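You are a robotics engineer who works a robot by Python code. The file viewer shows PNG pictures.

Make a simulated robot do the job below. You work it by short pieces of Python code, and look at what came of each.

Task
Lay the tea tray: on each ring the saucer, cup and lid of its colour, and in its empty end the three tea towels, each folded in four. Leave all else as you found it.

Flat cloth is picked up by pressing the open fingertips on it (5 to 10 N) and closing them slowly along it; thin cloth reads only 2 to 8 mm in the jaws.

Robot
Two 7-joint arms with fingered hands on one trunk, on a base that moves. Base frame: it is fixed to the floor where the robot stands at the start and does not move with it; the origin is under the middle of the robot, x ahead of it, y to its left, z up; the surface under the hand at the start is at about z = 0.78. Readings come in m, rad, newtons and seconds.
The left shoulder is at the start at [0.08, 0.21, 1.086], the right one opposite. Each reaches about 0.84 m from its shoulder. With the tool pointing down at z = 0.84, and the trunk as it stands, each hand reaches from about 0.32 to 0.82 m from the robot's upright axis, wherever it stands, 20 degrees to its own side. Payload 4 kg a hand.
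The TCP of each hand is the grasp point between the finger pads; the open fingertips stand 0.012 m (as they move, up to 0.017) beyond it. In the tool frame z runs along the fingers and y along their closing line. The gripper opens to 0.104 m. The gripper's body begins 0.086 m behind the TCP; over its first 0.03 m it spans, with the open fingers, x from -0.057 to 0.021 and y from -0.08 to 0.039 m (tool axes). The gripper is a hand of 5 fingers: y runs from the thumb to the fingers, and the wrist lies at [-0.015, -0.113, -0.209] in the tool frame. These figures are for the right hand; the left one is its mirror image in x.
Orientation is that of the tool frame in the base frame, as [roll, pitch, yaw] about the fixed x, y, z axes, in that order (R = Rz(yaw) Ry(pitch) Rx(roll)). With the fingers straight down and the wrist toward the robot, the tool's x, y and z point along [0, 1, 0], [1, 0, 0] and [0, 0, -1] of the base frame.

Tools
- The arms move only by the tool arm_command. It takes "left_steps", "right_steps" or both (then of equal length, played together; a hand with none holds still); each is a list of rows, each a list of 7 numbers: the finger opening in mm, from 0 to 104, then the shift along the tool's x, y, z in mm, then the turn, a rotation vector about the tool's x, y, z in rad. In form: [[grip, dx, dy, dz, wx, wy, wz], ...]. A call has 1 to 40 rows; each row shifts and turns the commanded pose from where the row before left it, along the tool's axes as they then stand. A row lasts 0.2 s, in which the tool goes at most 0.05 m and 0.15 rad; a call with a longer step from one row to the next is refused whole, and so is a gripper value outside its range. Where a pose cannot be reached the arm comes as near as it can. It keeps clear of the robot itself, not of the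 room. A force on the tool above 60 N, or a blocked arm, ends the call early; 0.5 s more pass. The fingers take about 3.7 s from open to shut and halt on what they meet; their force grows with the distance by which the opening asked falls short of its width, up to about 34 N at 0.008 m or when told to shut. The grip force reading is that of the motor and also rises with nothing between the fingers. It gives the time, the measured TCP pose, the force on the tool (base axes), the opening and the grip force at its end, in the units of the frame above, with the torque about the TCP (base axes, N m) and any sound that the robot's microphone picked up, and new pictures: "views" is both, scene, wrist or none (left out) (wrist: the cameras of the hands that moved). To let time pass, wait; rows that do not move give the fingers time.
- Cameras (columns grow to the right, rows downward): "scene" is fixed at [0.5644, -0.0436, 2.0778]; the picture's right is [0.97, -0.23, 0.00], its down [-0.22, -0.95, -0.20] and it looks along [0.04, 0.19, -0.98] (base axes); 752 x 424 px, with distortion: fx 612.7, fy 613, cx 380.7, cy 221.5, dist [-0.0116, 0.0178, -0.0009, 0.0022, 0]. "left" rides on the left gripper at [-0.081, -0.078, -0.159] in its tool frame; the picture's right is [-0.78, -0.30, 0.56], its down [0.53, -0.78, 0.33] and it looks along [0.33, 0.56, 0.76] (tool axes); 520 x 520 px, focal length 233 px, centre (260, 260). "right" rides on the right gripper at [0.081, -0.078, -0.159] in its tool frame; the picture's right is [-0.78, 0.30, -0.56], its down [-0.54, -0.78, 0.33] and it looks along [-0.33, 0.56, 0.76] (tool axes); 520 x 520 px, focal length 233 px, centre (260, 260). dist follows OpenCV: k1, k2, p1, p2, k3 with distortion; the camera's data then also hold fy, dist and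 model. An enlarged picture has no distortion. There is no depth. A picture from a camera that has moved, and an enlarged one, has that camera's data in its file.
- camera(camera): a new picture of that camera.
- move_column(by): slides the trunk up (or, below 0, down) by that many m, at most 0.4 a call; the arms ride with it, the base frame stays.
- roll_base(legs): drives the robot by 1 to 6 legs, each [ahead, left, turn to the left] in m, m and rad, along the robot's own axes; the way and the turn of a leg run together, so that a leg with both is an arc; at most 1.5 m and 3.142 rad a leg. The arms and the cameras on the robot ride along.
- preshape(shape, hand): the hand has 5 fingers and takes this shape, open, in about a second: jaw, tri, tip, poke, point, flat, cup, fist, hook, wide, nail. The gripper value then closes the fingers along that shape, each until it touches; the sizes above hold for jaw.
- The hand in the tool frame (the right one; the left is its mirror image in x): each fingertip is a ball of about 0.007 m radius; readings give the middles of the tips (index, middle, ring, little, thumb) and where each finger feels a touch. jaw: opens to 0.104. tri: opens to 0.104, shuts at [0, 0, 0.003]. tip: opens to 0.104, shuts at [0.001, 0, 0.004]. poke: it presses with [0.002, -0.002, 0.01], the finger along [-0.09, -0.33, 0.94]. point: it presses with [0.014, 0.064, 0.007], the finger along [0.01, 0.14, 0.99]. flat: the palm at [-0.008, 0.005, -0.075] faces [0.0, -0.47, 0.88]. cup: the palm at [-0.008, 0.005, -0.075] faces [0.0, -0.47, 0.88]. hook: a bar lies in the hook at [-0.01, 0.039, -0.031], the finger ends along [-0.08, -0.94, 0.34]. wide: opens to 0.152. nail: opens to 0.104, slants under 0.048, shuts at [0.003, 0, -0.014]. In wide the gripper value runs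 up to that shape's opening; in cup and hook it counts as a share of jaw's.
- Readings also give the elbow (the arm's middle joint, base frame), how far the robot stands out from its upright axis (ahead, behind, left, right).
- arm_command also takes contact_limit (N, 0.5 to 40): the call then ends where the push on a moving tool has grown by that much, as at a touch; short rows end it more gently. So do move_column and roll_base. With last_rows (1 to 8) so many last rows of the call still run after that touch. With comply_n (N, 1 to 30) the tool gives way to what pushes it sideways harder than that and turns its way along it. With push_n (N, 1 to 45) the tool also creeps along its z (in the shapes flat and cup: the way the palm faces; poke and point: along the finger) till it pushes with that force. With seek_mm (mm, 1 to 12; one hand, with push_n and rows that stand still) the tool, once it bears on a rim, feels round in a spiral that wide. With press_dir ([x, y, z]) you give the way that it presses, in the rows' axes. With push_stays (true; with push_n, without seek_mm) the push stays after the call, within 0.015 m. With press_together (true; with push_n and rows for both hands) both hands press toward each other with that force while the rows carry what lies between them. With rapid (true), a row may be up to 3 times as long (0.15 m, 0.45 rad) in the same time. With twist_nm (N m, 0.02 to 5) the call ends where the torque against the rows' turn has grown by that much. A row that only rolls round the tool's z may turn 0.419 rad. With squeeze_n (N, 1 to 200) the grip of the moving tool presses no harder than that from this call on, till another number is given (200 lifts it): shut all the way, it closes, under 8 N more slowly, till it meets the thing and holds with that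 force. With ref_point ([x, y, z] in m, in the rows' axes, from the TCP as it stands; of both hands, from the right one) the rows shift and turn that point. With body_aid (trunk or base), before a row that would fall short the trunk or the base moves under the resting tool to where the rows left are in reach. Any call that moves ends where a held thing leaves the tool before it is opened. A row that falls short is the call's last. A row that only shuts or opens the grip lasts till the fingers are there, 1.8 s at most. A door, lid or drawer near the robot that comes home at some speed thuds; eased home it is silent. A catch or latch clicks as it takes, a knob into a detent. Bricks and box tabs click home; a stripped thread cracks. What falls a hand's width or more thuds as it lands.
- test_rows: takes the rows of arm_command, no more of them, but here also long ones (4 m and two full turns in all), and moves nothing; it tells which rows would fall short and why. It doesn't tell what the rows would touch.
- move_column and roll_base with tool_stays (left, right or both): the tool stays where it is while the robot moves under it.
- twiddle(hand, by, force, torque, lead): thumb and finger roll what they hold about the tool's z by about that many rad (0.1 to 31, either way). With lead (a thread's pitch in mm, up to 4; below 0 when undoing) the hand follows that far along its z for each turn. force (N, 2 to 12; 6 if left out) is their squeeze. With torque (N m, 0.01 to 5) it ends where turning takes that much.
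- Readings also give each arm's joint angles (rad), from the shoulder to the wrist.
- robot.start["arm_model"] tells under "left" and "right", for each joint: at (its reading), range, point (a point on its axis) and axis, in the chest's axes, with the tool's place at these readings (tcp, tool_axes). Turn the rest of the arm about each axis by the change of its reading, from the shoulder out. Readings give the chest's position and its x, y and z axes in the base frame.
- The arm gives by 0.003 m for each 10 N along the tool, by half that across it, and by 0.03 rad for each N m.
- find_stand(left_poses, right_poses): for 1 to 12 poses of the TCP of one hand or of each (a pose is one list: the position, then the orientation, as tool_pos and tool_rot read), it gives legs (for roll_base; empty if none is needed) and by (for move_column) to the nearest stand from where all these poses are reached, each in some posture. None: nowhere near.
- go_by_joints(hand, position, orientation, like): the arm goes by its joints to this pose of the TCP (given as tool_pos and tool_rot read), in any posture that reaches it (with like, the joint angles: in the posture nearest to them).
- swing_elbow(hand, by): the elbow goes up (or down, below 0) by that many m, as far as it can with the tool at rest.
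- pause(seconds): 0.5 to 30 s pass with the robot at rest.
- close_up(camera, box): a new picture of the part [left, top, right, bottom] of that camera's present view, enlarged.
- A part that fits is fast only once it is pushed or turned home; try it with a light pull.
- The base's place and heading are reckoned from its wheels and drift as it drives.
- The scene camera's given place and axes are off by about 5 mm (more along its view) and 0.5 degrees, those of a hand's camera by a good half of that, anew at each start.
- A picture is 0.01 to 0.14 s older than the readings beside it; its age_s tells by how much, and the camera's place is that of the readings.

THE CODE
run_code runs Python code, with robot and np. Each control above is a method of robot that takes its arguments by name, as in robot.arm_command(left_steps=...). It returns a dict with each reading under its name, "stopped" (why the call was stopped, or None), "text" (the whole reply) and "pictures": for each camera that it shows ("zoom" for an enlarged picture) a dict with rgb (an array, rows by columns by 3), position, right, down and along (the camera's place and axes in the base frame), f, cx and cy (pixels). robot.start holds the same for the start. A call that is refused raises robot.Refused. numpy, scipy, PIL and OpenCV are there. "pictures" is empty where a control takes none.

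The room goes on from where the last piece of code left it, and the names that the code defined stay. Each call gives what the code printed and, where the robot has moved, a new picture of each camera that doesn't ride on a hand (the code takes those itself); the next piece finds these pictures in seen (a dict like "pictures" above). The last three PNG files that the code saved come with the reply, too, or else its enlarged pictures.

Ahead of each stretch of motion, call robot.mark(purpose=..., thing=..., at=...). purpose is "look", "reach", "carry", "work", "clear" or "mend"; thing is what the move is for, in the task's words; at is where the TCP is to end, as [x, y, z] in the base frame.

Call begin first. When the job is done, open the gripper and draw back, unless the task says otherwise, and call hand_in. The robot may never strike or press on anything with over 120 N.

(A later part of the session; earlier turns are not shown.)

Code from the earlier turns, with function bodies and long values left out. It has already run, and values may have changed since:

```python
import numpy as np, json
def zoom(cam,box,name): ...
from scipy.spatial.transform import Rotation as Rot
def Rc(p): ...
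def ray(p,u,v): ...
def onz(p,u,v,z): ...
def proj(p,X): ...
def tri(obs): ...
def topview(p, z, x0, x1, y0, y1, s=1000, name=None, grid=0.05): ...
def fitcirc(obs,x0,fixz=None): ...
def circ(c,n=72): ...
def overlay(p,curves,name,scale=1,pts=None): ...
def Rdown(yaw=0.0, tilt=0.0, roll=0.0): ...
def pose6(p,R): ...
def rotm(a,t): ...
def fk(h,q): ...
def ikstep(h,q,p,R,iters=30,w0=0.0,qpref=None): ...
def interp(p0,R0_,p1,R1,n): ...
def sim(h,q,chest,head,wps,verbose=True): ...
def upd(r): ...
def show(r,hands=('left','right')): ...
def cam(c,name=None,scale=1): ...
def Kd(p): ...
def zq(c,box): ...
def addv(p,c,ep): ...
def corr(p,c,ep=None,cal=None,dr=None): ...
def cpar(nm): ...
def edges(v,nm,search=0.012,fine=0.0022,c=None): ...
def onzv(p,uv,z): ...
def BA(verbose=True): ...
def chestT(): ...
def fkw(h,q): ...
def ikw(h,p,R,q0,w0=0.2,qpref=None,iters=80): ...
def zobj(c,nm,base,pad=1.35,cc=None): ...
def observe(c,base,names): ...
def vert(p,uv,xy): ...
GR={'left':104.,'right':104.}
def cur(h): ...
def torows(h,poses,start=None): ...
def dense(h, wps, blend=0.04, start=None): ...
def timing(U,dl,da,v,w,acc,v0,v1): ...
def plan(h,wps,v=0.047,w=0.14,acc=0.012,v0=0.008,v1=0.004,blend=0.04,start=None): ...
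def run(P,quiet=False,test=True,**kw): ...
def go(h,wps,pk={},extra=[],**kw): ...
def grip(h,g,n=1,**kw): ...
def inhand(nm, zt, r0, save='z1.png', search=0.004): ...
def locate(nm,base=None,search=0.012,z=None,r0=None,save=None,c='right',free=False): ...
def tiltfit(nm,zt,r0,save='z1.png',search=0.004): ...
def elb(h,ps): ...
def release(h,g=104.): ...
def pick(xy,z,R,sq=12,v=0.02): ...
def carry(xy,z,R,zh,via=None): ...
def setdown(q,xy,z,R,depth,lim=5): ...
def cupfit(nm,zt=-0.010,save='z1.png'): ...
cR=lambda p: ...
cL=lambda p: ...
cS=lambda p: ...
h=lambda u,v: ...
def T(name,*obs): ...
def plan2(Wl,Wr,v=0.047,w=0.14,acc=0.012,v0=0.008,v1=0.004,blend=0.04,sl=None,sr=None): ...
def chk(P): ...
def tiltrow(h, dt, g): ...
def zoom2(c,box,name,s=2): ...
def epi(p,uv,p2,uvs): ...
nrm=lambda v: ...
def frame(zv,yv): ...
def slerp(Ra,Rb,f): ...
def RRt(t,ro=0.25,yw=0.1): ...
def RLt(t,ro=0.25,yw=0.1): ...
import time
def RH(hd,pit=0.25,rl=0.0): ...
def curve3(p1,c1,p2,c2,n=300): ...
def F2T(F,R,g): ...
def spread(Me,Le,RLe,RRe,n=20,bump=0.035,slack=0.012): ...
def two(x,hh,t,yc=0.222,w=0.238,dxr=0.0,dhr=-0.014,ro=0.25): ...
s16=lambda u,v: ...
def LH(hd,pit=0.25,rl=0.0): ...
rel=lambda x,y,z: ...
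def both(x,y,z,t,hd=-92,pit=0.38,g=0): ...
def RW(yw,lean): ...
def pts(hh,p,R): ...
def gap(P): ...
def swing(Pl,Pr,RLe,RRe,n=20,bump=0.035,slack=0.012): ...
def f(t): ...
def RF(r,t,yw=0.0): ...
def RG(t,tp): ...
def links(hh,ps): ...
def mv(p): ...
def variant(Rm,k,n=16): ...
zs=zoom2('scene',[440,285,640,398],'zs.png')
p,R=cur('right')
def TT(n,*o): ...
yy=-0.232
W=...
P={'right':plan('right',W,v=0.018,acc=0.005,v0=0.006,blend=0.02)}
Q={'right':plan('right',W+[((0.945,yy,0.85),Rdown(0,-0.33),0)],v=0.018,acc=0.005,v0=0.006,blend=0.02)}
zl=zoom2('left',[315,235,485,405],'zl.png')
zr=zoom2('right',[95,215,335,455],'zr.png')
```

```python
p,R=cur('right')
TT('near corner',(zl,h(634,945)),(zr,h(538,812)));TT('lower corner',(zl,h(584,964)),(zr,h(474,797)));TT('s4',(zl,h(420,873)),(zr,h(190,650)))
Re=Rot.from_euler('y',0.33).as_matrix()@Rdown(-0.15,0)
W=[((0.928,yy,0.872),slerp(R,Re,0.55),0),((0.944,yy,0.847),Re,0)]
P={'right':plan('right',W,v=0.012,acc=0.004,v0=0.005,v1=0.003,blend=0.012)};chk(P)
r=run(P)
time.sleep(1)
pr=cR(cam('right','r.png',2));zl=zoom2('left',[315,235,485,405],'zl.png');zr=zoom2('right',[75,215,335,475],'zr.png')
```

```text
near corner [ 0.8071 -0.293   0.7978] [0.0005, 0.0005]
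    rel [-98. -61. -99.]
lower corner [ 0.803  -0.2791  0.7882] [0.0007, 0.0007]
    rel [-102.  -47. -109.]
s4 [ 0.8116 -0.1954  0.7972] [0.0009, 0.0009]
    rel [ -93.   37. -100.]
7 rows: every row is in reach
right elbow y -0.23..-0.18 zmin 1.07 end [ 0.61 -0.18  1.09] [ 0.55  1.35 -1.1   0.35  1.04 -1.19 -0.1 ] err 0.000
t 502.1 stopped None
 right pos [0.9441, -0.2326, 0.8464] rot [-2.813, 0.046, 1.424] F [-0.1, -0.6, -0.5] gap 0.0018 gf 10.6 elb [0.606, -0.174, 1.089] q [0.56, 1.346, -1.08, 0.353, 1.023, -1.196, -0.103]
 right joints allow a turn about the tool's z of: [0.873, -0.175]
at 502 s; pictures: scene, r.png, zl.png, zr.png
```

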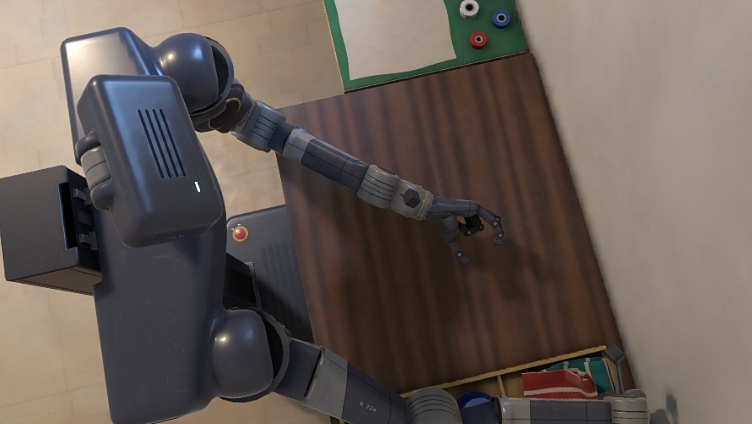

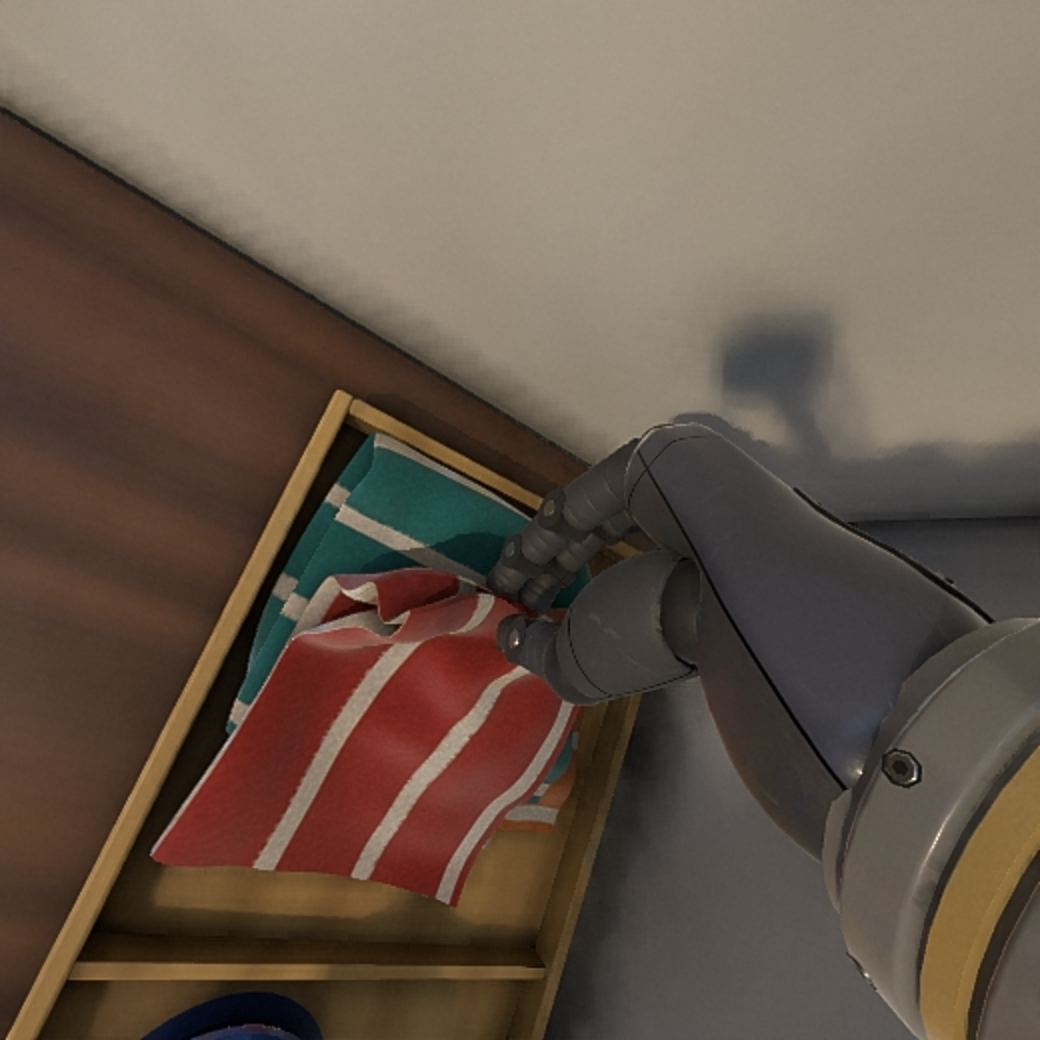

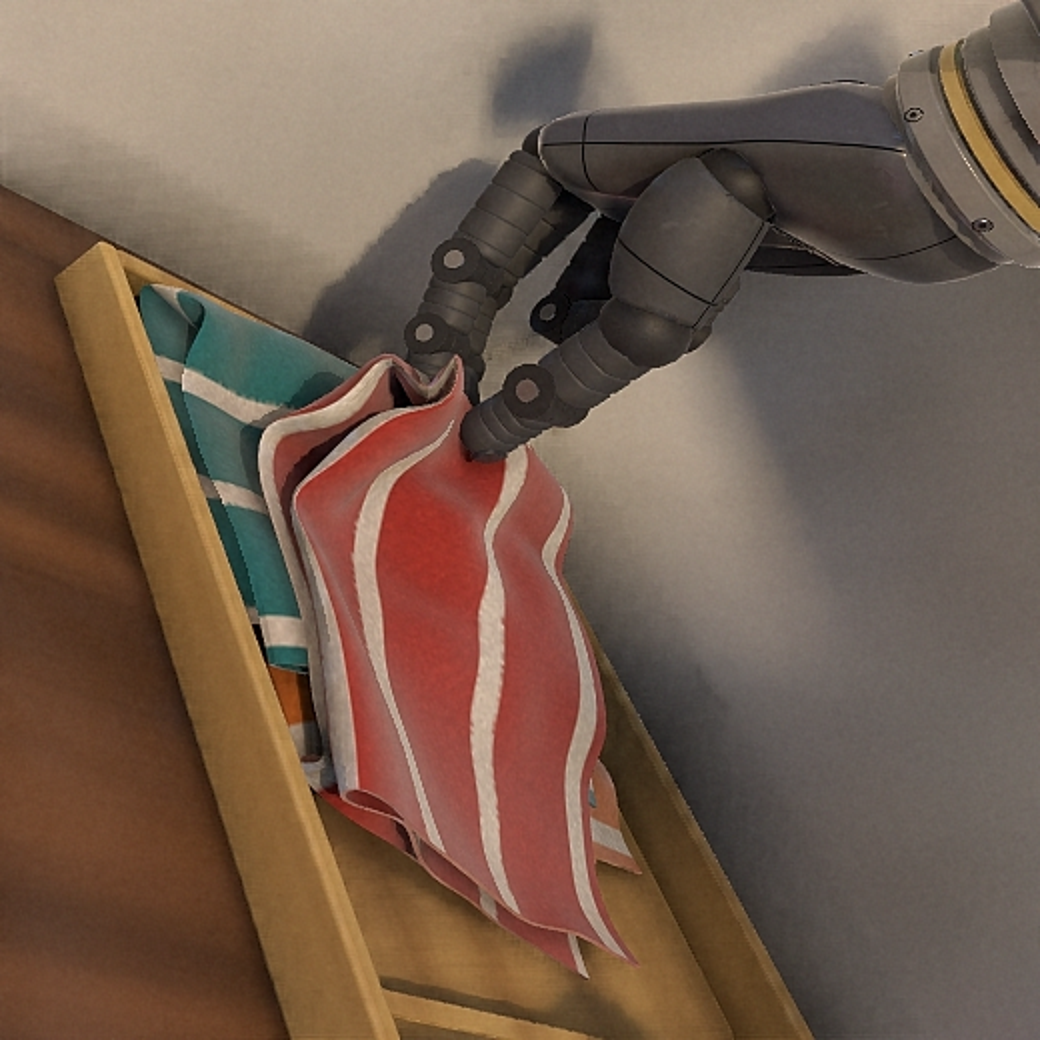

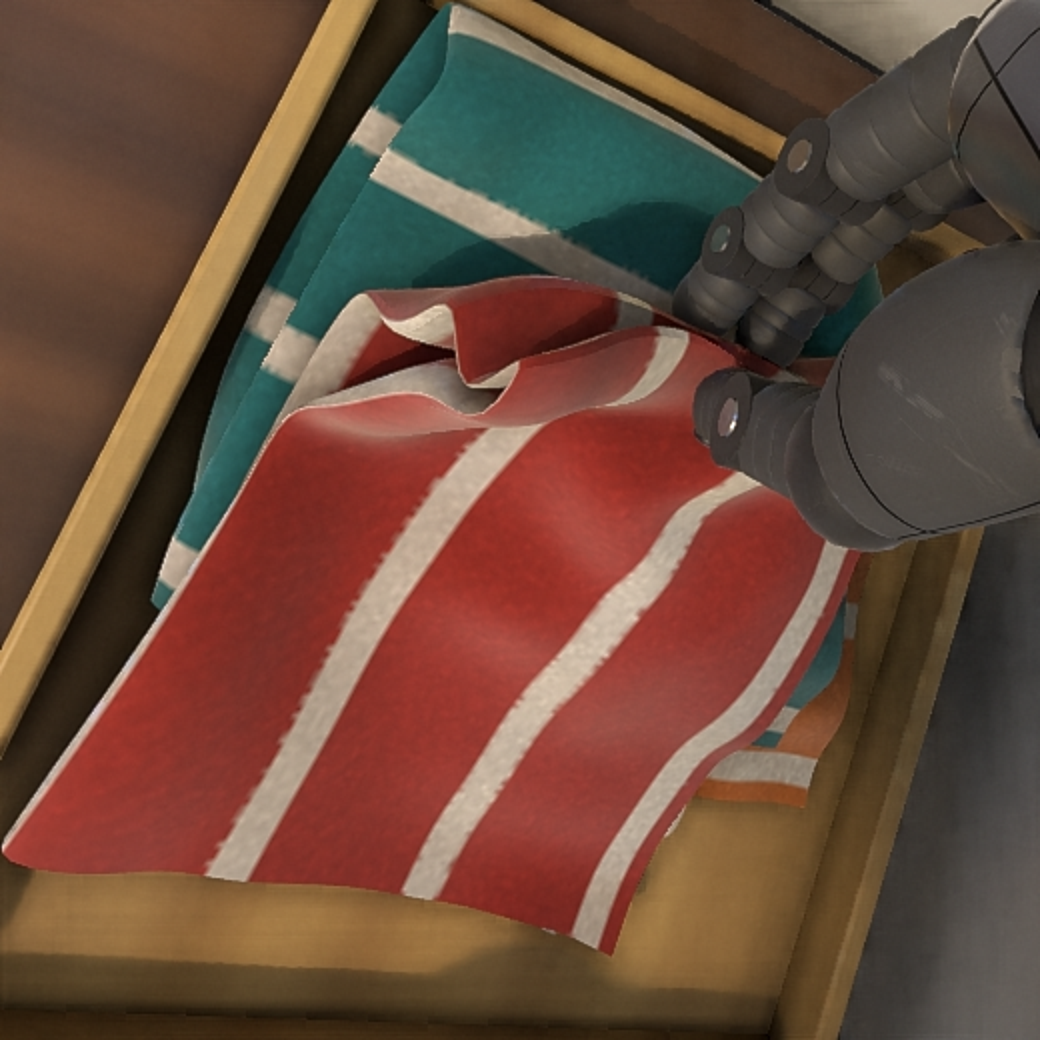

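```python
p,R=cur('right')
a=TT('spine L far',(zl,h(390,357)),(zr,h(452,306)));b=TT('spine L near',(zl,h(458,355)),(zr,h(519,363)));c=TT('kink up',(zl,h(296,495)),(zr,h(296,409)));d=TT('kink low',(zl,h(262,435)),(zr,h(362,294)))
TT('s4 mid',(zl,h(380,480)),(zr,h(510,430)));TT('s5 top',(zl,h(513,460)),(zr,h(742,480)))
g=36
def TH(F,R,g): return np.array(F)-R@np.array([0,-(g/2+7)/1000,0.003])
R1=Rdown(-0.1,0.5);R2=Rdown(-0.05,0.55)
W=[(TH((0.915,-0.218,0.856),R1,g),R1,g),(TH((0.945,-0.208,0.852),R2,g),R2,g),(TH((0.968,-0.208,0.843),R2,g),R2,g)]
GR['right']=g
P={'right':plan('right',W,v=0.012,w=0.13,acc=0.005,blend=0.008)};chk(P);GR['right']=0
for q,Q,_ in P['right']: print(q.round(3),'thumb',(q+Q@[0,-0.025,0.003]).round(3),'fing',(q+Q@[0,0.025,0.004]).round(3),'knuckle',(q+Q@[0,0.055,-0.03]).round(3),'wrist',(q+Q@[-0.015,-0.113,-0.209]).round(3))
```

```text
spine L far [ 0.932  -0.1775  0.8598] [0.0002, 0.0002]
    rel [-12.  55.  13.]
spine L near [ 0.9277 -0.1877  0.8735] [0.0002, 0.0002]
    rel [-16.  45.  27.]
kink up [ 0.9034 -0.1667  0.8211] [0.0005, 0.0005]
    rel [-41.  66. -25.]
kink low [ 0.9275 -0.1692  0.8171] [0.0003, 0.0003]
    rel [-17.  63. -29.]
s4 mid [ 0.9141 -0.2035  0.83  ] [0.0013, 0.0013]
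    rel [-30.  29. -16.]
s5 top [ 0.9215 -0.2439  0.8533] [0.0016, 0.0016]
    rel [-23. -11.   7.]
12 rows: every row is in reach
right elbow y -0.23..-0.20 zmin 0.96 end [ 0.48 -0.22  0.98] [ 1.    0.92 -1.2   1.07  0.81 -0.34  0.02] err 0.000
[ 0.943 -0.231  0.85 ] thumb [ 0.918 -0.227  0.852] fing [ 0.966 -0.235  0.84 ] knuckle [ 1.003 -0.239  0.867] wrist [ 0.878 -0.228  1.079]
[ 0.942 -0.229  0.853] thumb [ 0.917 -0.226  0.853] fing [ 0.966 -0.233  0.847] knuckle [ 0.999 -0.236  0.878] wrist [ 0.849 -0.225  1.072]
[ 0.94  -0.227  0.857] thumb [ 0.916 -0.224  0.853] fing [ 0.965 -0.231  0.854] knuckle [ 0.994 -0.234  0.888] wrist [ 0.821 -0.222  1.063]
[ 0.939 -0.225  0.86 ] thumb [ 0.915 -0.222  0.854] fing [ 0.964 -0.228  0.86 ] knuckle [ 0.988 -0.231  0.899] wrist [ 0.795 -0.22   1.05 ]
[ 0.938 -0.223  0.864] thumb [ 0.915 -0.221  0.854] fing [ 0.963 -0.226  0.867] knuckle [ 0.982 -0.228  0.908] wrist [ 0.771 -0.218  1.034]
[ 0.937 -0.222  0.867] thumb [ 0.916 -0.219  0.855] fing [ 0.962 -0.224  0.873] knuckle [ 0.976 -0.226  0.916] wrist [ 0.751 -0.216  1.015]
[ 0.94  -0.219  0.87 ] thumb [ 0.919 -0.217  0.855] fing [ 0.963 -0.221  0.878] knuckle [ 0.973 -0.222  0.923] wrist [ 0.739 -0.215  0.998]
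[ 0.95  -0.214  0.869] thumb [ 0.93  -0.213  0.854] fing [ 0.974 -0.216  0.878] knuckle [ 0.983 -0.217  0.923] wrist [ 0.747 -0.214  0.993]
[ 0.961 -0.211  0.868] thumb [ 0.941 -0.209  0.852] fing [ 0.985 -0.212  0.877] knuckle [ 0.993 -0.212  0.922] wrist [ 0.756 -0.214  0.988]
[ 0.972 -0.209  0.865] thumb [ 0.952 -0.208  0.849] fing [ 0.996 -0.21   0.874] knuckle [ 1.003 -0.211  0.919] wrist [ 0.766 -0.214  0.984]
[ 0.982 -0.209  0.861] thumb [ 0.962 -0.208  0.845] fing [ 1.005 -0.21   0.871] knuckle [ 1.013 -0.211  0.915] wrist [ 0.776 -0.214  0.98 ]
[ 0.988 -0.209  0.859] thumb [ 0.968 -0.208  0.843] fing [ 1.011 -0.21   0.868] knuckle [ 1.019 -0.211  0.913] wrist [ 0.782 -0.214  0.978]
at 502 s; pictures: scene
```

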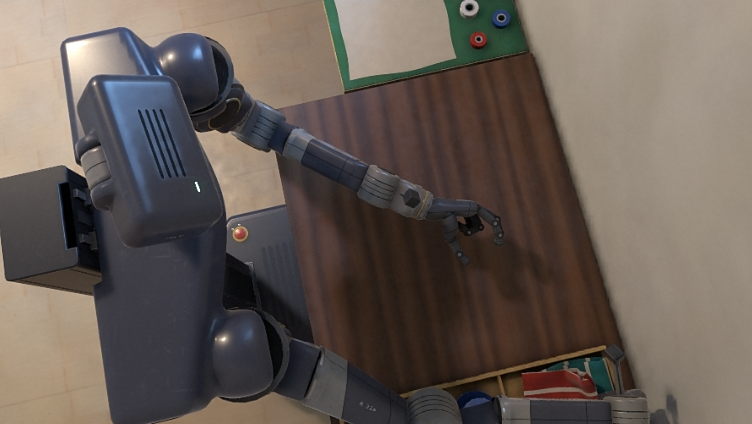

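```python
robot.mark(purpose='work',thing='red tea towel (smooth the fold flat)',at=[0.99,-0.21,0.855])
R1=Rdown(-0.1,0.36);R2=Rdown(-0.05,0.42)
W=[(TH((0.914,-0.214,0.855),R1,g),R1,g),(TH((0.945,-0.205,0.851),R2,g),R2,g),(TH((0.968,-0.205,0.841),R2,g),R2,g)]
release('right',g)
P={'right':plan('right',W,v=0.010,w=0.13,acc=0.005,blend=0.008)};chk(P)
r=run(P)
time.sleep(1)
pr=cR(cam('right','r.png',2));zl=zoom2('left',[315,235,485,405],'zl.png')
```

```text
opened 0.0351 None None
12 rows: every row is in reach
right elbow y -0.23..-0.20 zmin 0.97 end [ 0.5  -0.22  0.99] [ 0.94  0.97 -1.15  1.02  0.83 -0.5   0.02] err 0.000
t 506.4 stopped None
 right pos [0.9887, -0.2055, 0.8545] rot [2.721, 0.003, 1.524] F [1.1, -0.2, 0.6] gap 0.0351 gf 0.1 elb [0.496, -0.214, 0.99] q [0.949, 0.976, -1.162, 1.031, 0.841, -0.497, 0.021]
 right joints allow a turn about the tool's z of: [2.094, 0.0]
at 506 s; pictures: scene, r.png, zl.png
```

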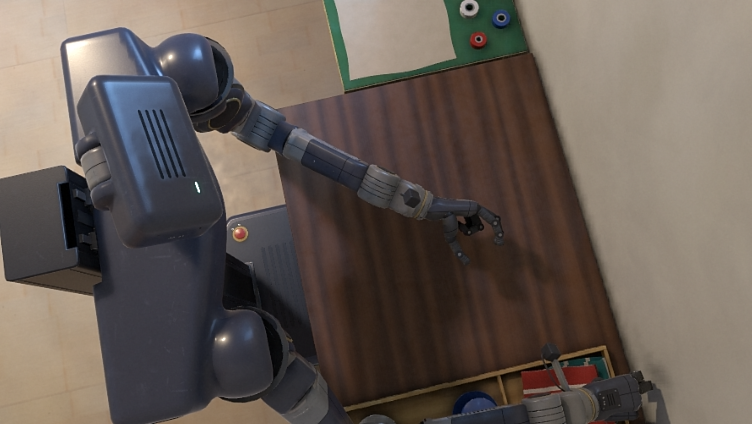

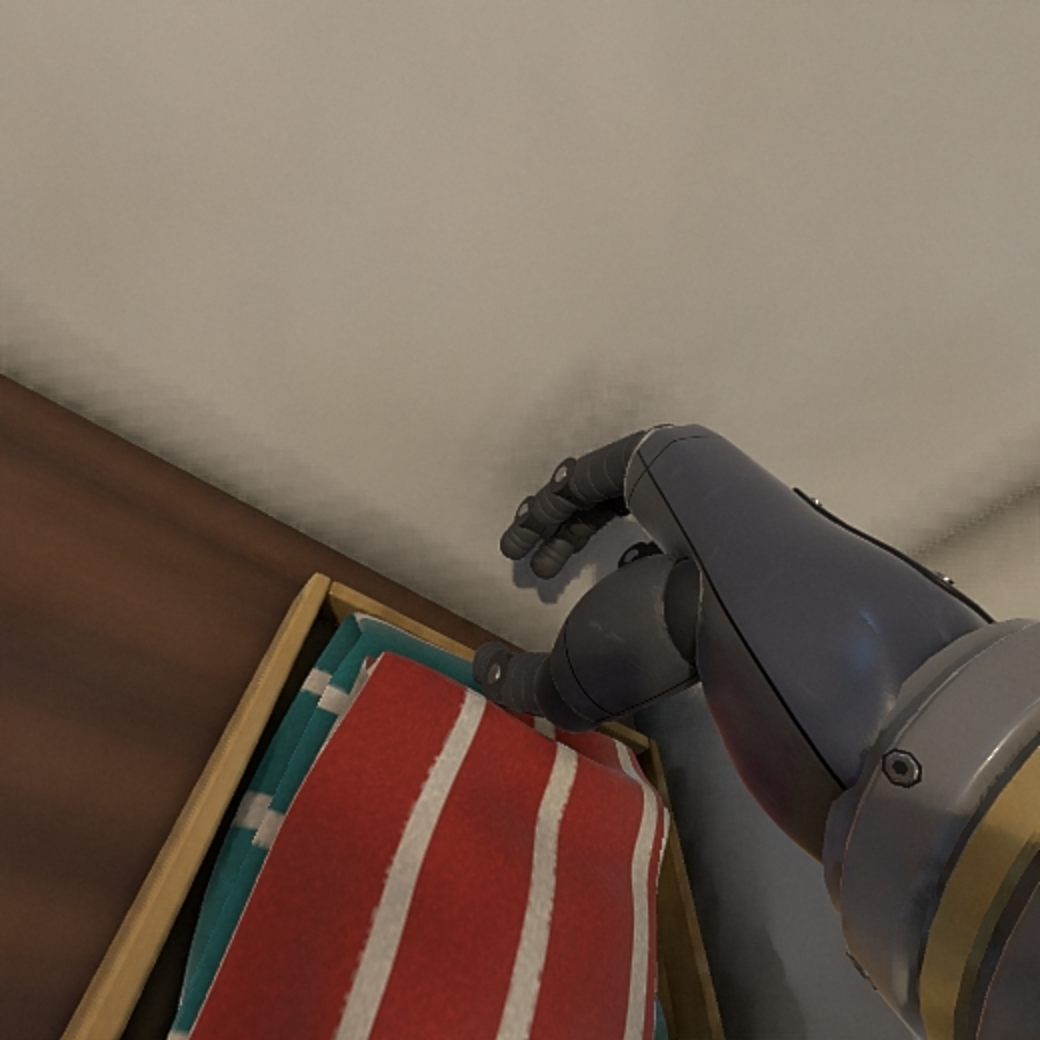

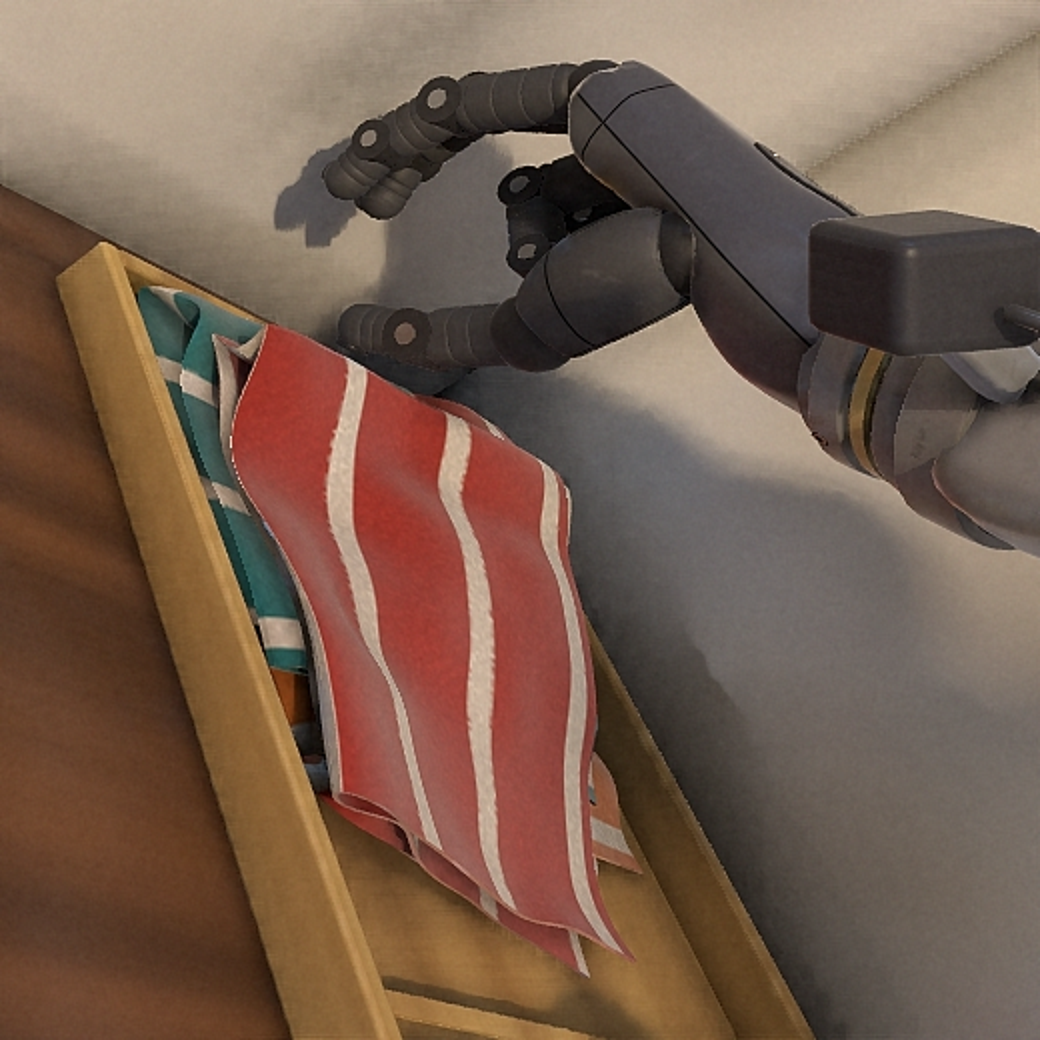

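```python
p,R=cur('right')
robot.mark(purpose='clear',thing='red tea towel',at=[0.88,-0.13,1.02])
W=[(p+[-0.004,0,0.04],R,45),((0.88,-0.13,1.02),Rdown(0,-0.05),70)]
P={'right':plan('right',W,v=0.035,blend=0.03)};chk(P)
r=run(P)
time.sleep(1.5)
pr=cR(cam('right','r.png',2));zl=zoom2('left',[315,250,455,410],'zl.png');zs=zoom2('scene',[480,330,648,424],'zs.png')
```

```text
9 rows: every row is in reach
right elbow y -0.25..-0.22 zmin 0.99 end [ 0.53 -0.25  1.1 ] [ 0.93  1.39 -1.06  1.39  1.07 -1.46  0.31] err 0.000
t 508.7 stopped None
 right pos [0.8798, -0.1303, 1.0197] rot [-3.093, 0.0, 1.569] F [0.5, 0.7, 0.2] gap 0.0717 gf 0.0 elb [0.528, -0.253, 1.102] q [0.942, 1.393, -1.075, 1.395, 1.086, -1.447, 0.314]
 right joints allow a turn about the tool's z of: [2.094, -1.571]
at 509 s; pictures: scene, r.png, zl.png, zs.png
```

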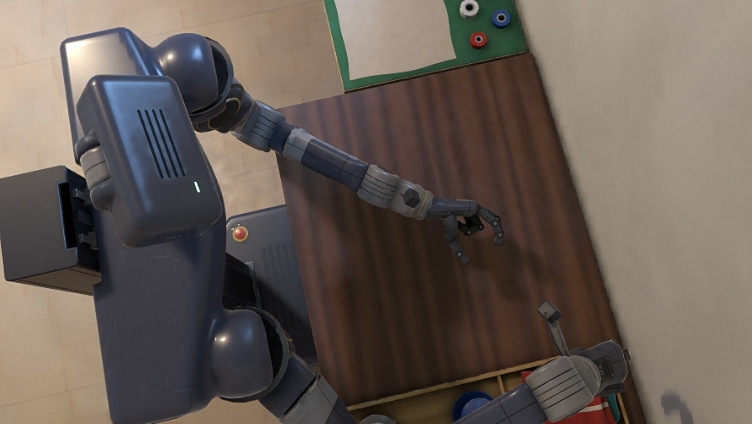

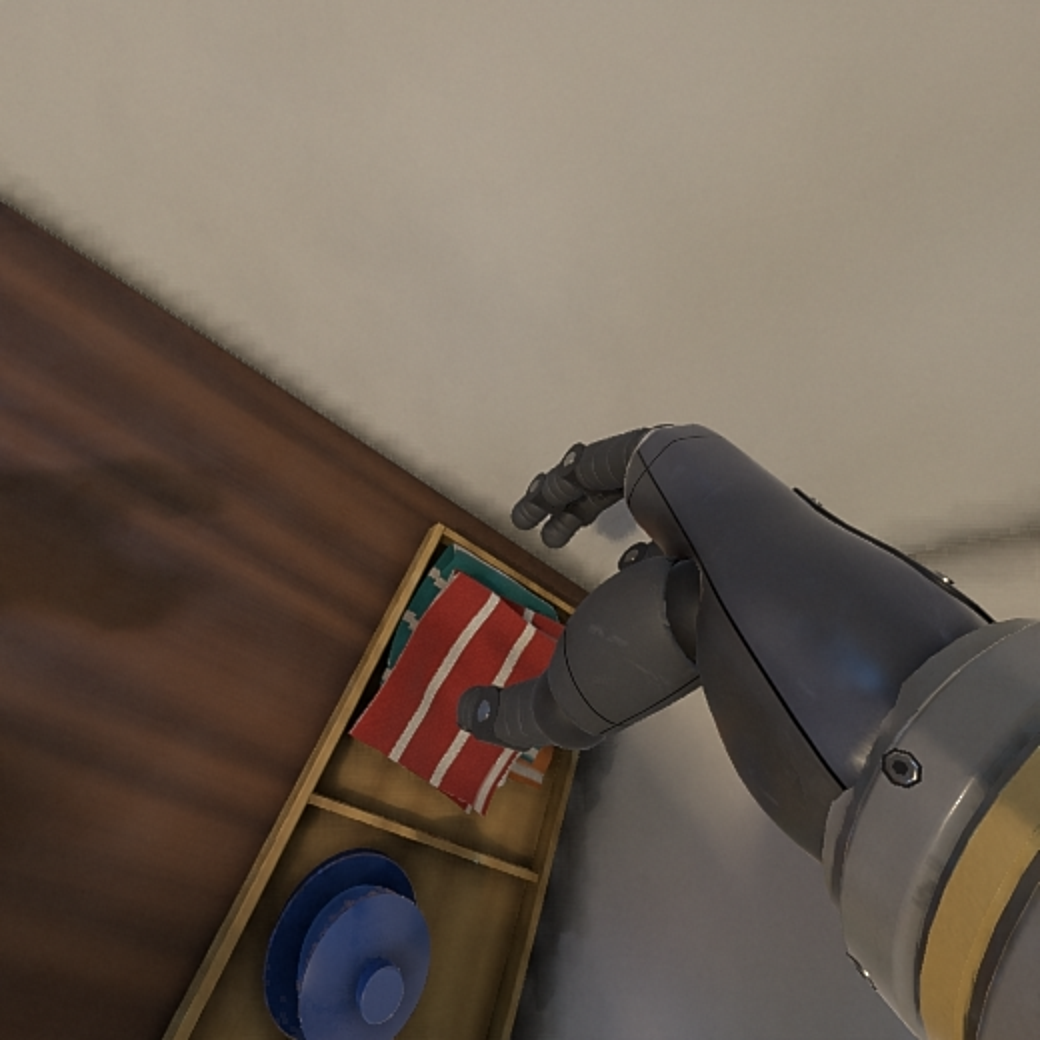

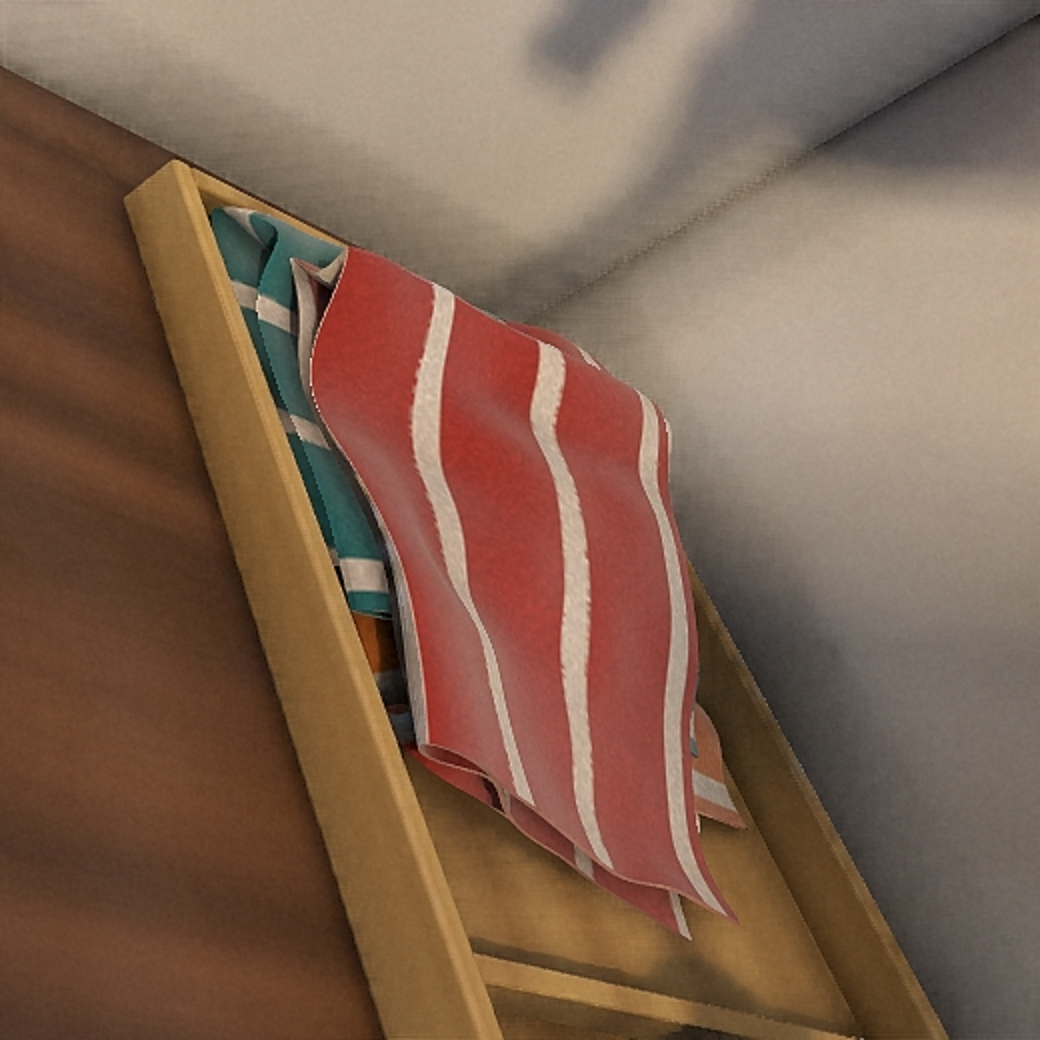

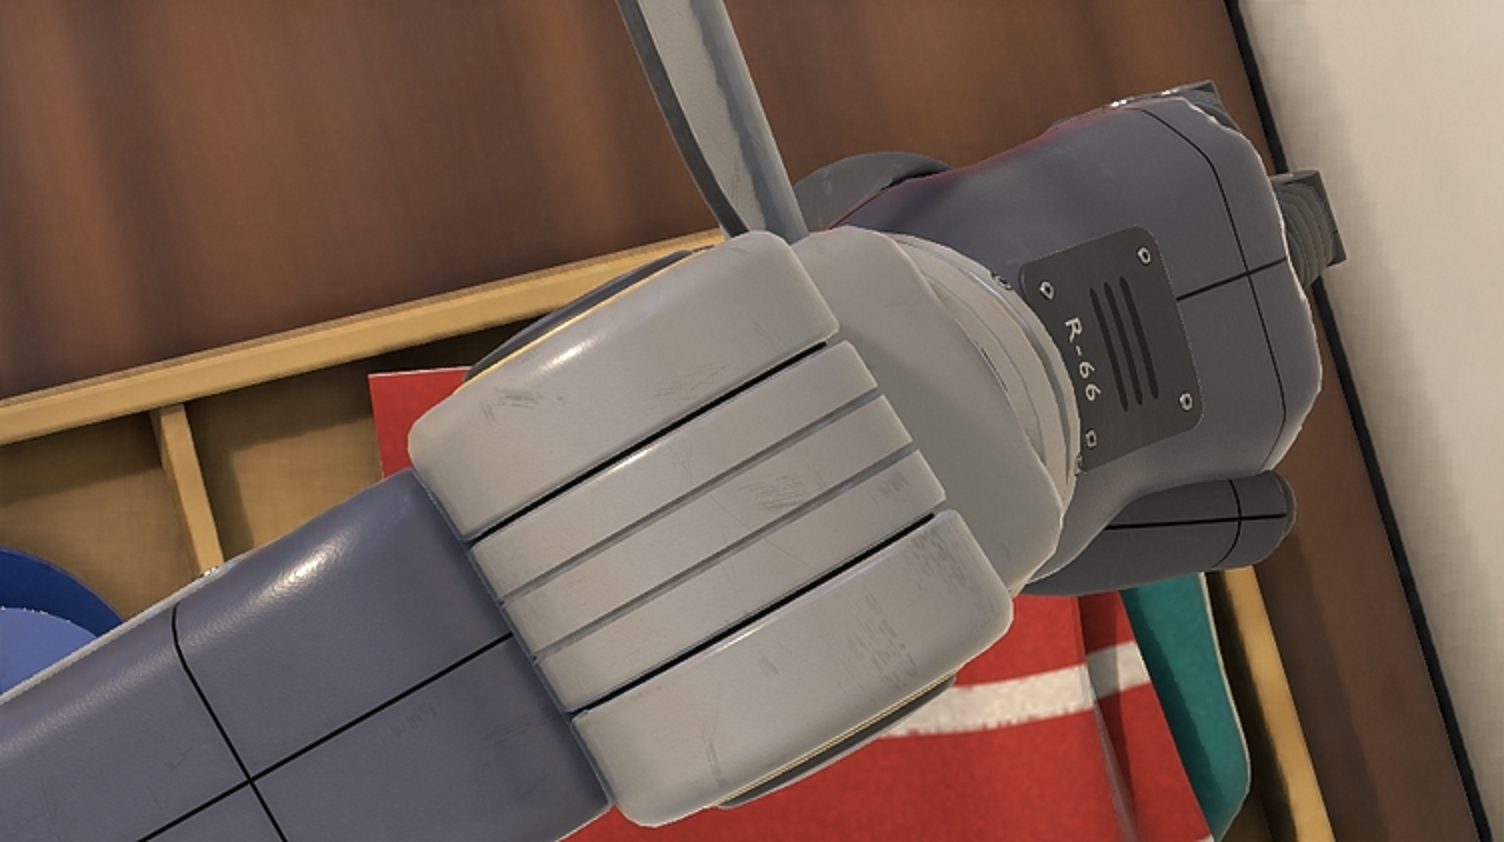

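```python
zr=zoom2('right',[160,270,300,420],'zr.png');zl2=zoom2('left',[340,275,420,355],'zl2.png')
print(zr['rgb'].shape,zl['rgb'].shape)
```

```text
(520, 520, 3) (520, 520, 3)
at 509 s; pictures: zr.png, zl2.png
```

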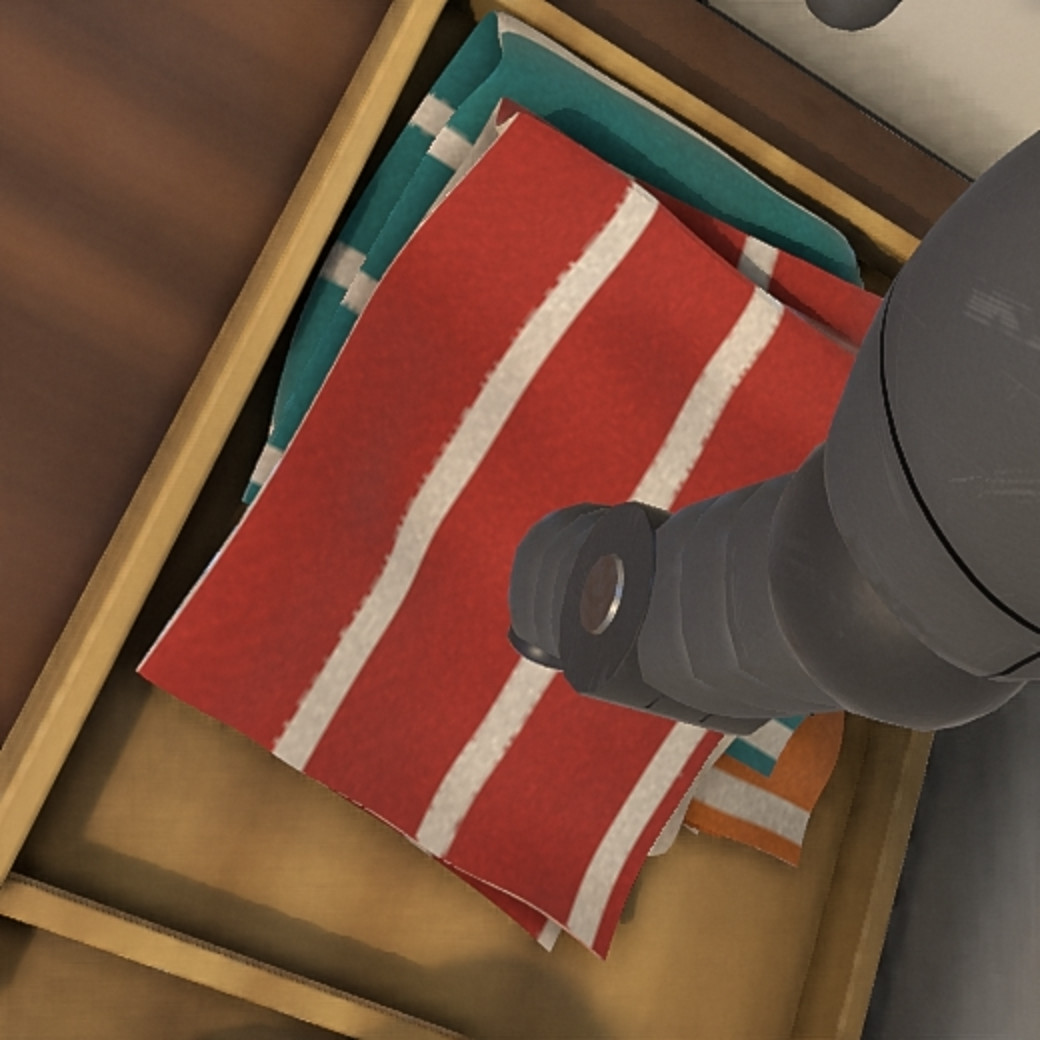

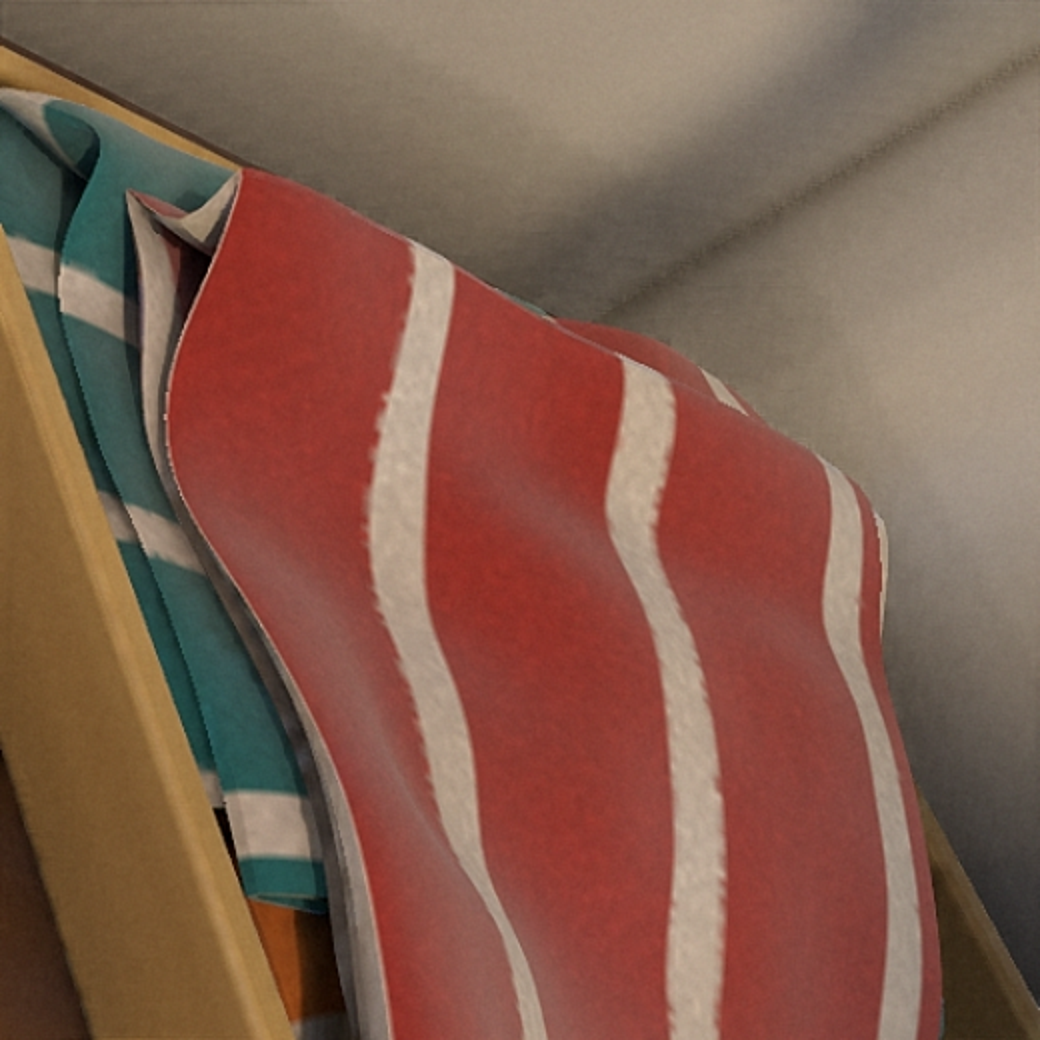

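```python
T('spine L top',(zl2,h(241,168)),(zr,h(519,112)));T('spine L low',(zl2,h(129,191)),(zr,h(502,98)))
T('spine s4',(zl2,h(433,252)),(zr,h(645,193)));T('spine s5',(zl2,h(645,365)),(zr,h(768,297)));T('spine s5 low',(zl2,h(715,385)),(zr,h(763,243)))
T('near R top',(zl,h(738,922)),(zr,h(604,960)));T('near R low',(zl,h(690,940)),(zr,h(551,950)));T('near L',(zl,h(424,745)),(zr,h(137,668)))
T('teal corner',(zl,h(697,755)),(zr,h(772,776)));T('orange corner',(zl,h(747,828)),(zr,h(797,867)))
T('teal far L',(zl,h(218,208)),(zr,h(492,13)))
T('tray corner',(zl,h(176,160)),(pr,h(440,524)))
print(curve3(zr,[(560,310),(490,400),(430,510),(380,610)],zl,[(444,290),(433,360),(426,420),(435,490),(455,580),(485,650),(505,730),(527,800)]))
```

```text
spine L top [ 0.959  -0.1685  0.8332] [0.0005, 0.0005]
spine L low [ 0.9676 -0.169   0.8148] [0.0004, 0.0004]
spine s4 [ 0.9556 -0.2057  0.8376] [0.0002, 0.0002]
spine s5 [ 0.9465 -0.2454  0.8425] [0.0, 0.0]
spine s5 low [ 0.9445 -0.2371  0.853 ] [0.0098, 0.0098]
near R top [ 0.8018 -0.2857  0.7989] [0.0, 0.0]
near R low [ 0.7994 -0.2774  0.7885] [0.0002, 0.0002]
near L [ 0.8195 -0.1515  0.8086] [0.0001, 0.0001]
teal corner [ 0.853  -0.3192  0.7952] [0.0, 0.0]
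orange corner [ 0.8363 -0.3373  0.7912] [0.0001, 0.0001]
teal far L [ 0.9928 -0.1604  0.8021] [0.0008, 0.0008]
tray corner [ 1.002  -0.1415  0.8052] [0.001, 0.001]
(560, 310) [428. 403.] [ 0.9255 -0.2047  0.8184] 0.0000
(490, 400) [434. 483.] [ 0.8998 -0.1989  0.8131] 0.0002
(430, 510) [456. 581.] [ 0.8723 -0.1978  0.808 ] 0.0001
(380, 610) [489. 665.] [ 0.8486 -0.196   0.8084] 0.0001
[[ 0.92553619 -0.20466099  0.81843446]
 [ 0.89982158 -0.19888035  0.81310424]
 [ 0.87231297 -0.19779128  0.80803337]
 [ 0.84855384 -0.19598083  0.80842061]]
at 509 s; pictures: none, as the robot has not moved
```

```python
P=plan2([((0.70,0.33,1.02),Rdown(-0.35,0.3,-0.45),104)],[((0.70,-0.01,1.08),Rdown(0.05,0.0,0.15),104)],v=0.035,w=0.12)
chk(P);print(gap(P))
robot.mark(purpose='clear',thing='tea tray',at=[0.70,-0.01,1.08])
r=run(P)
time.sleep(1.0)
ps=cS(cam('scene','s.png',2));pr=cR(cam('right','r.png',2));pl=cL(cam('left','l.png',2))
```

```text
11 rows: every row is in reach
left elbow y 0.47..0.71 zmin 0.87 end [0.39 0.71 1.16] [ 1.43  1.55 -1.59  2.23  1.51 -0.53  0.55] err 0.000
right elbow y -0.27..-0.26 zmin 1.09 end [ 0.49 -0.27  1.1 ] [ 1.09  1.39 -0.86  2.13  1.34 -1.76  0.85] err 0.000
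0.282121369712547
t 512.3 stopped None
 left pos [0.6996, 0.3303, 1.0193] rot [2.816, 0.433, 1.083] F [1.5, 1.3, 0.1] gap 0.0993 gf 0.1 elb [0.392, 0.705, 1.236] q [1.407, 1.798, -1.709, 2.234, 1.587, -0.29, 0.602]
 right pos [0.7008, -0.0106, 1.0804] rot [-3.14, -0.152, 1.623] F [0.6, 0.0, -0.3] gap 0.0981 gf 0.1 elb [0.481, -0.278, 1.104] q [1.127, 1.407, -0.883, 2.126, 1.365, -1.716, 0.84]
 left joints allow a turn about the tool's z of: [0.0, 0.0]
 right joints allow a turn about the tool's z of: [0.698, -2.443]
at 512 s; pictures: scene, s.png, r.png, l.png
```

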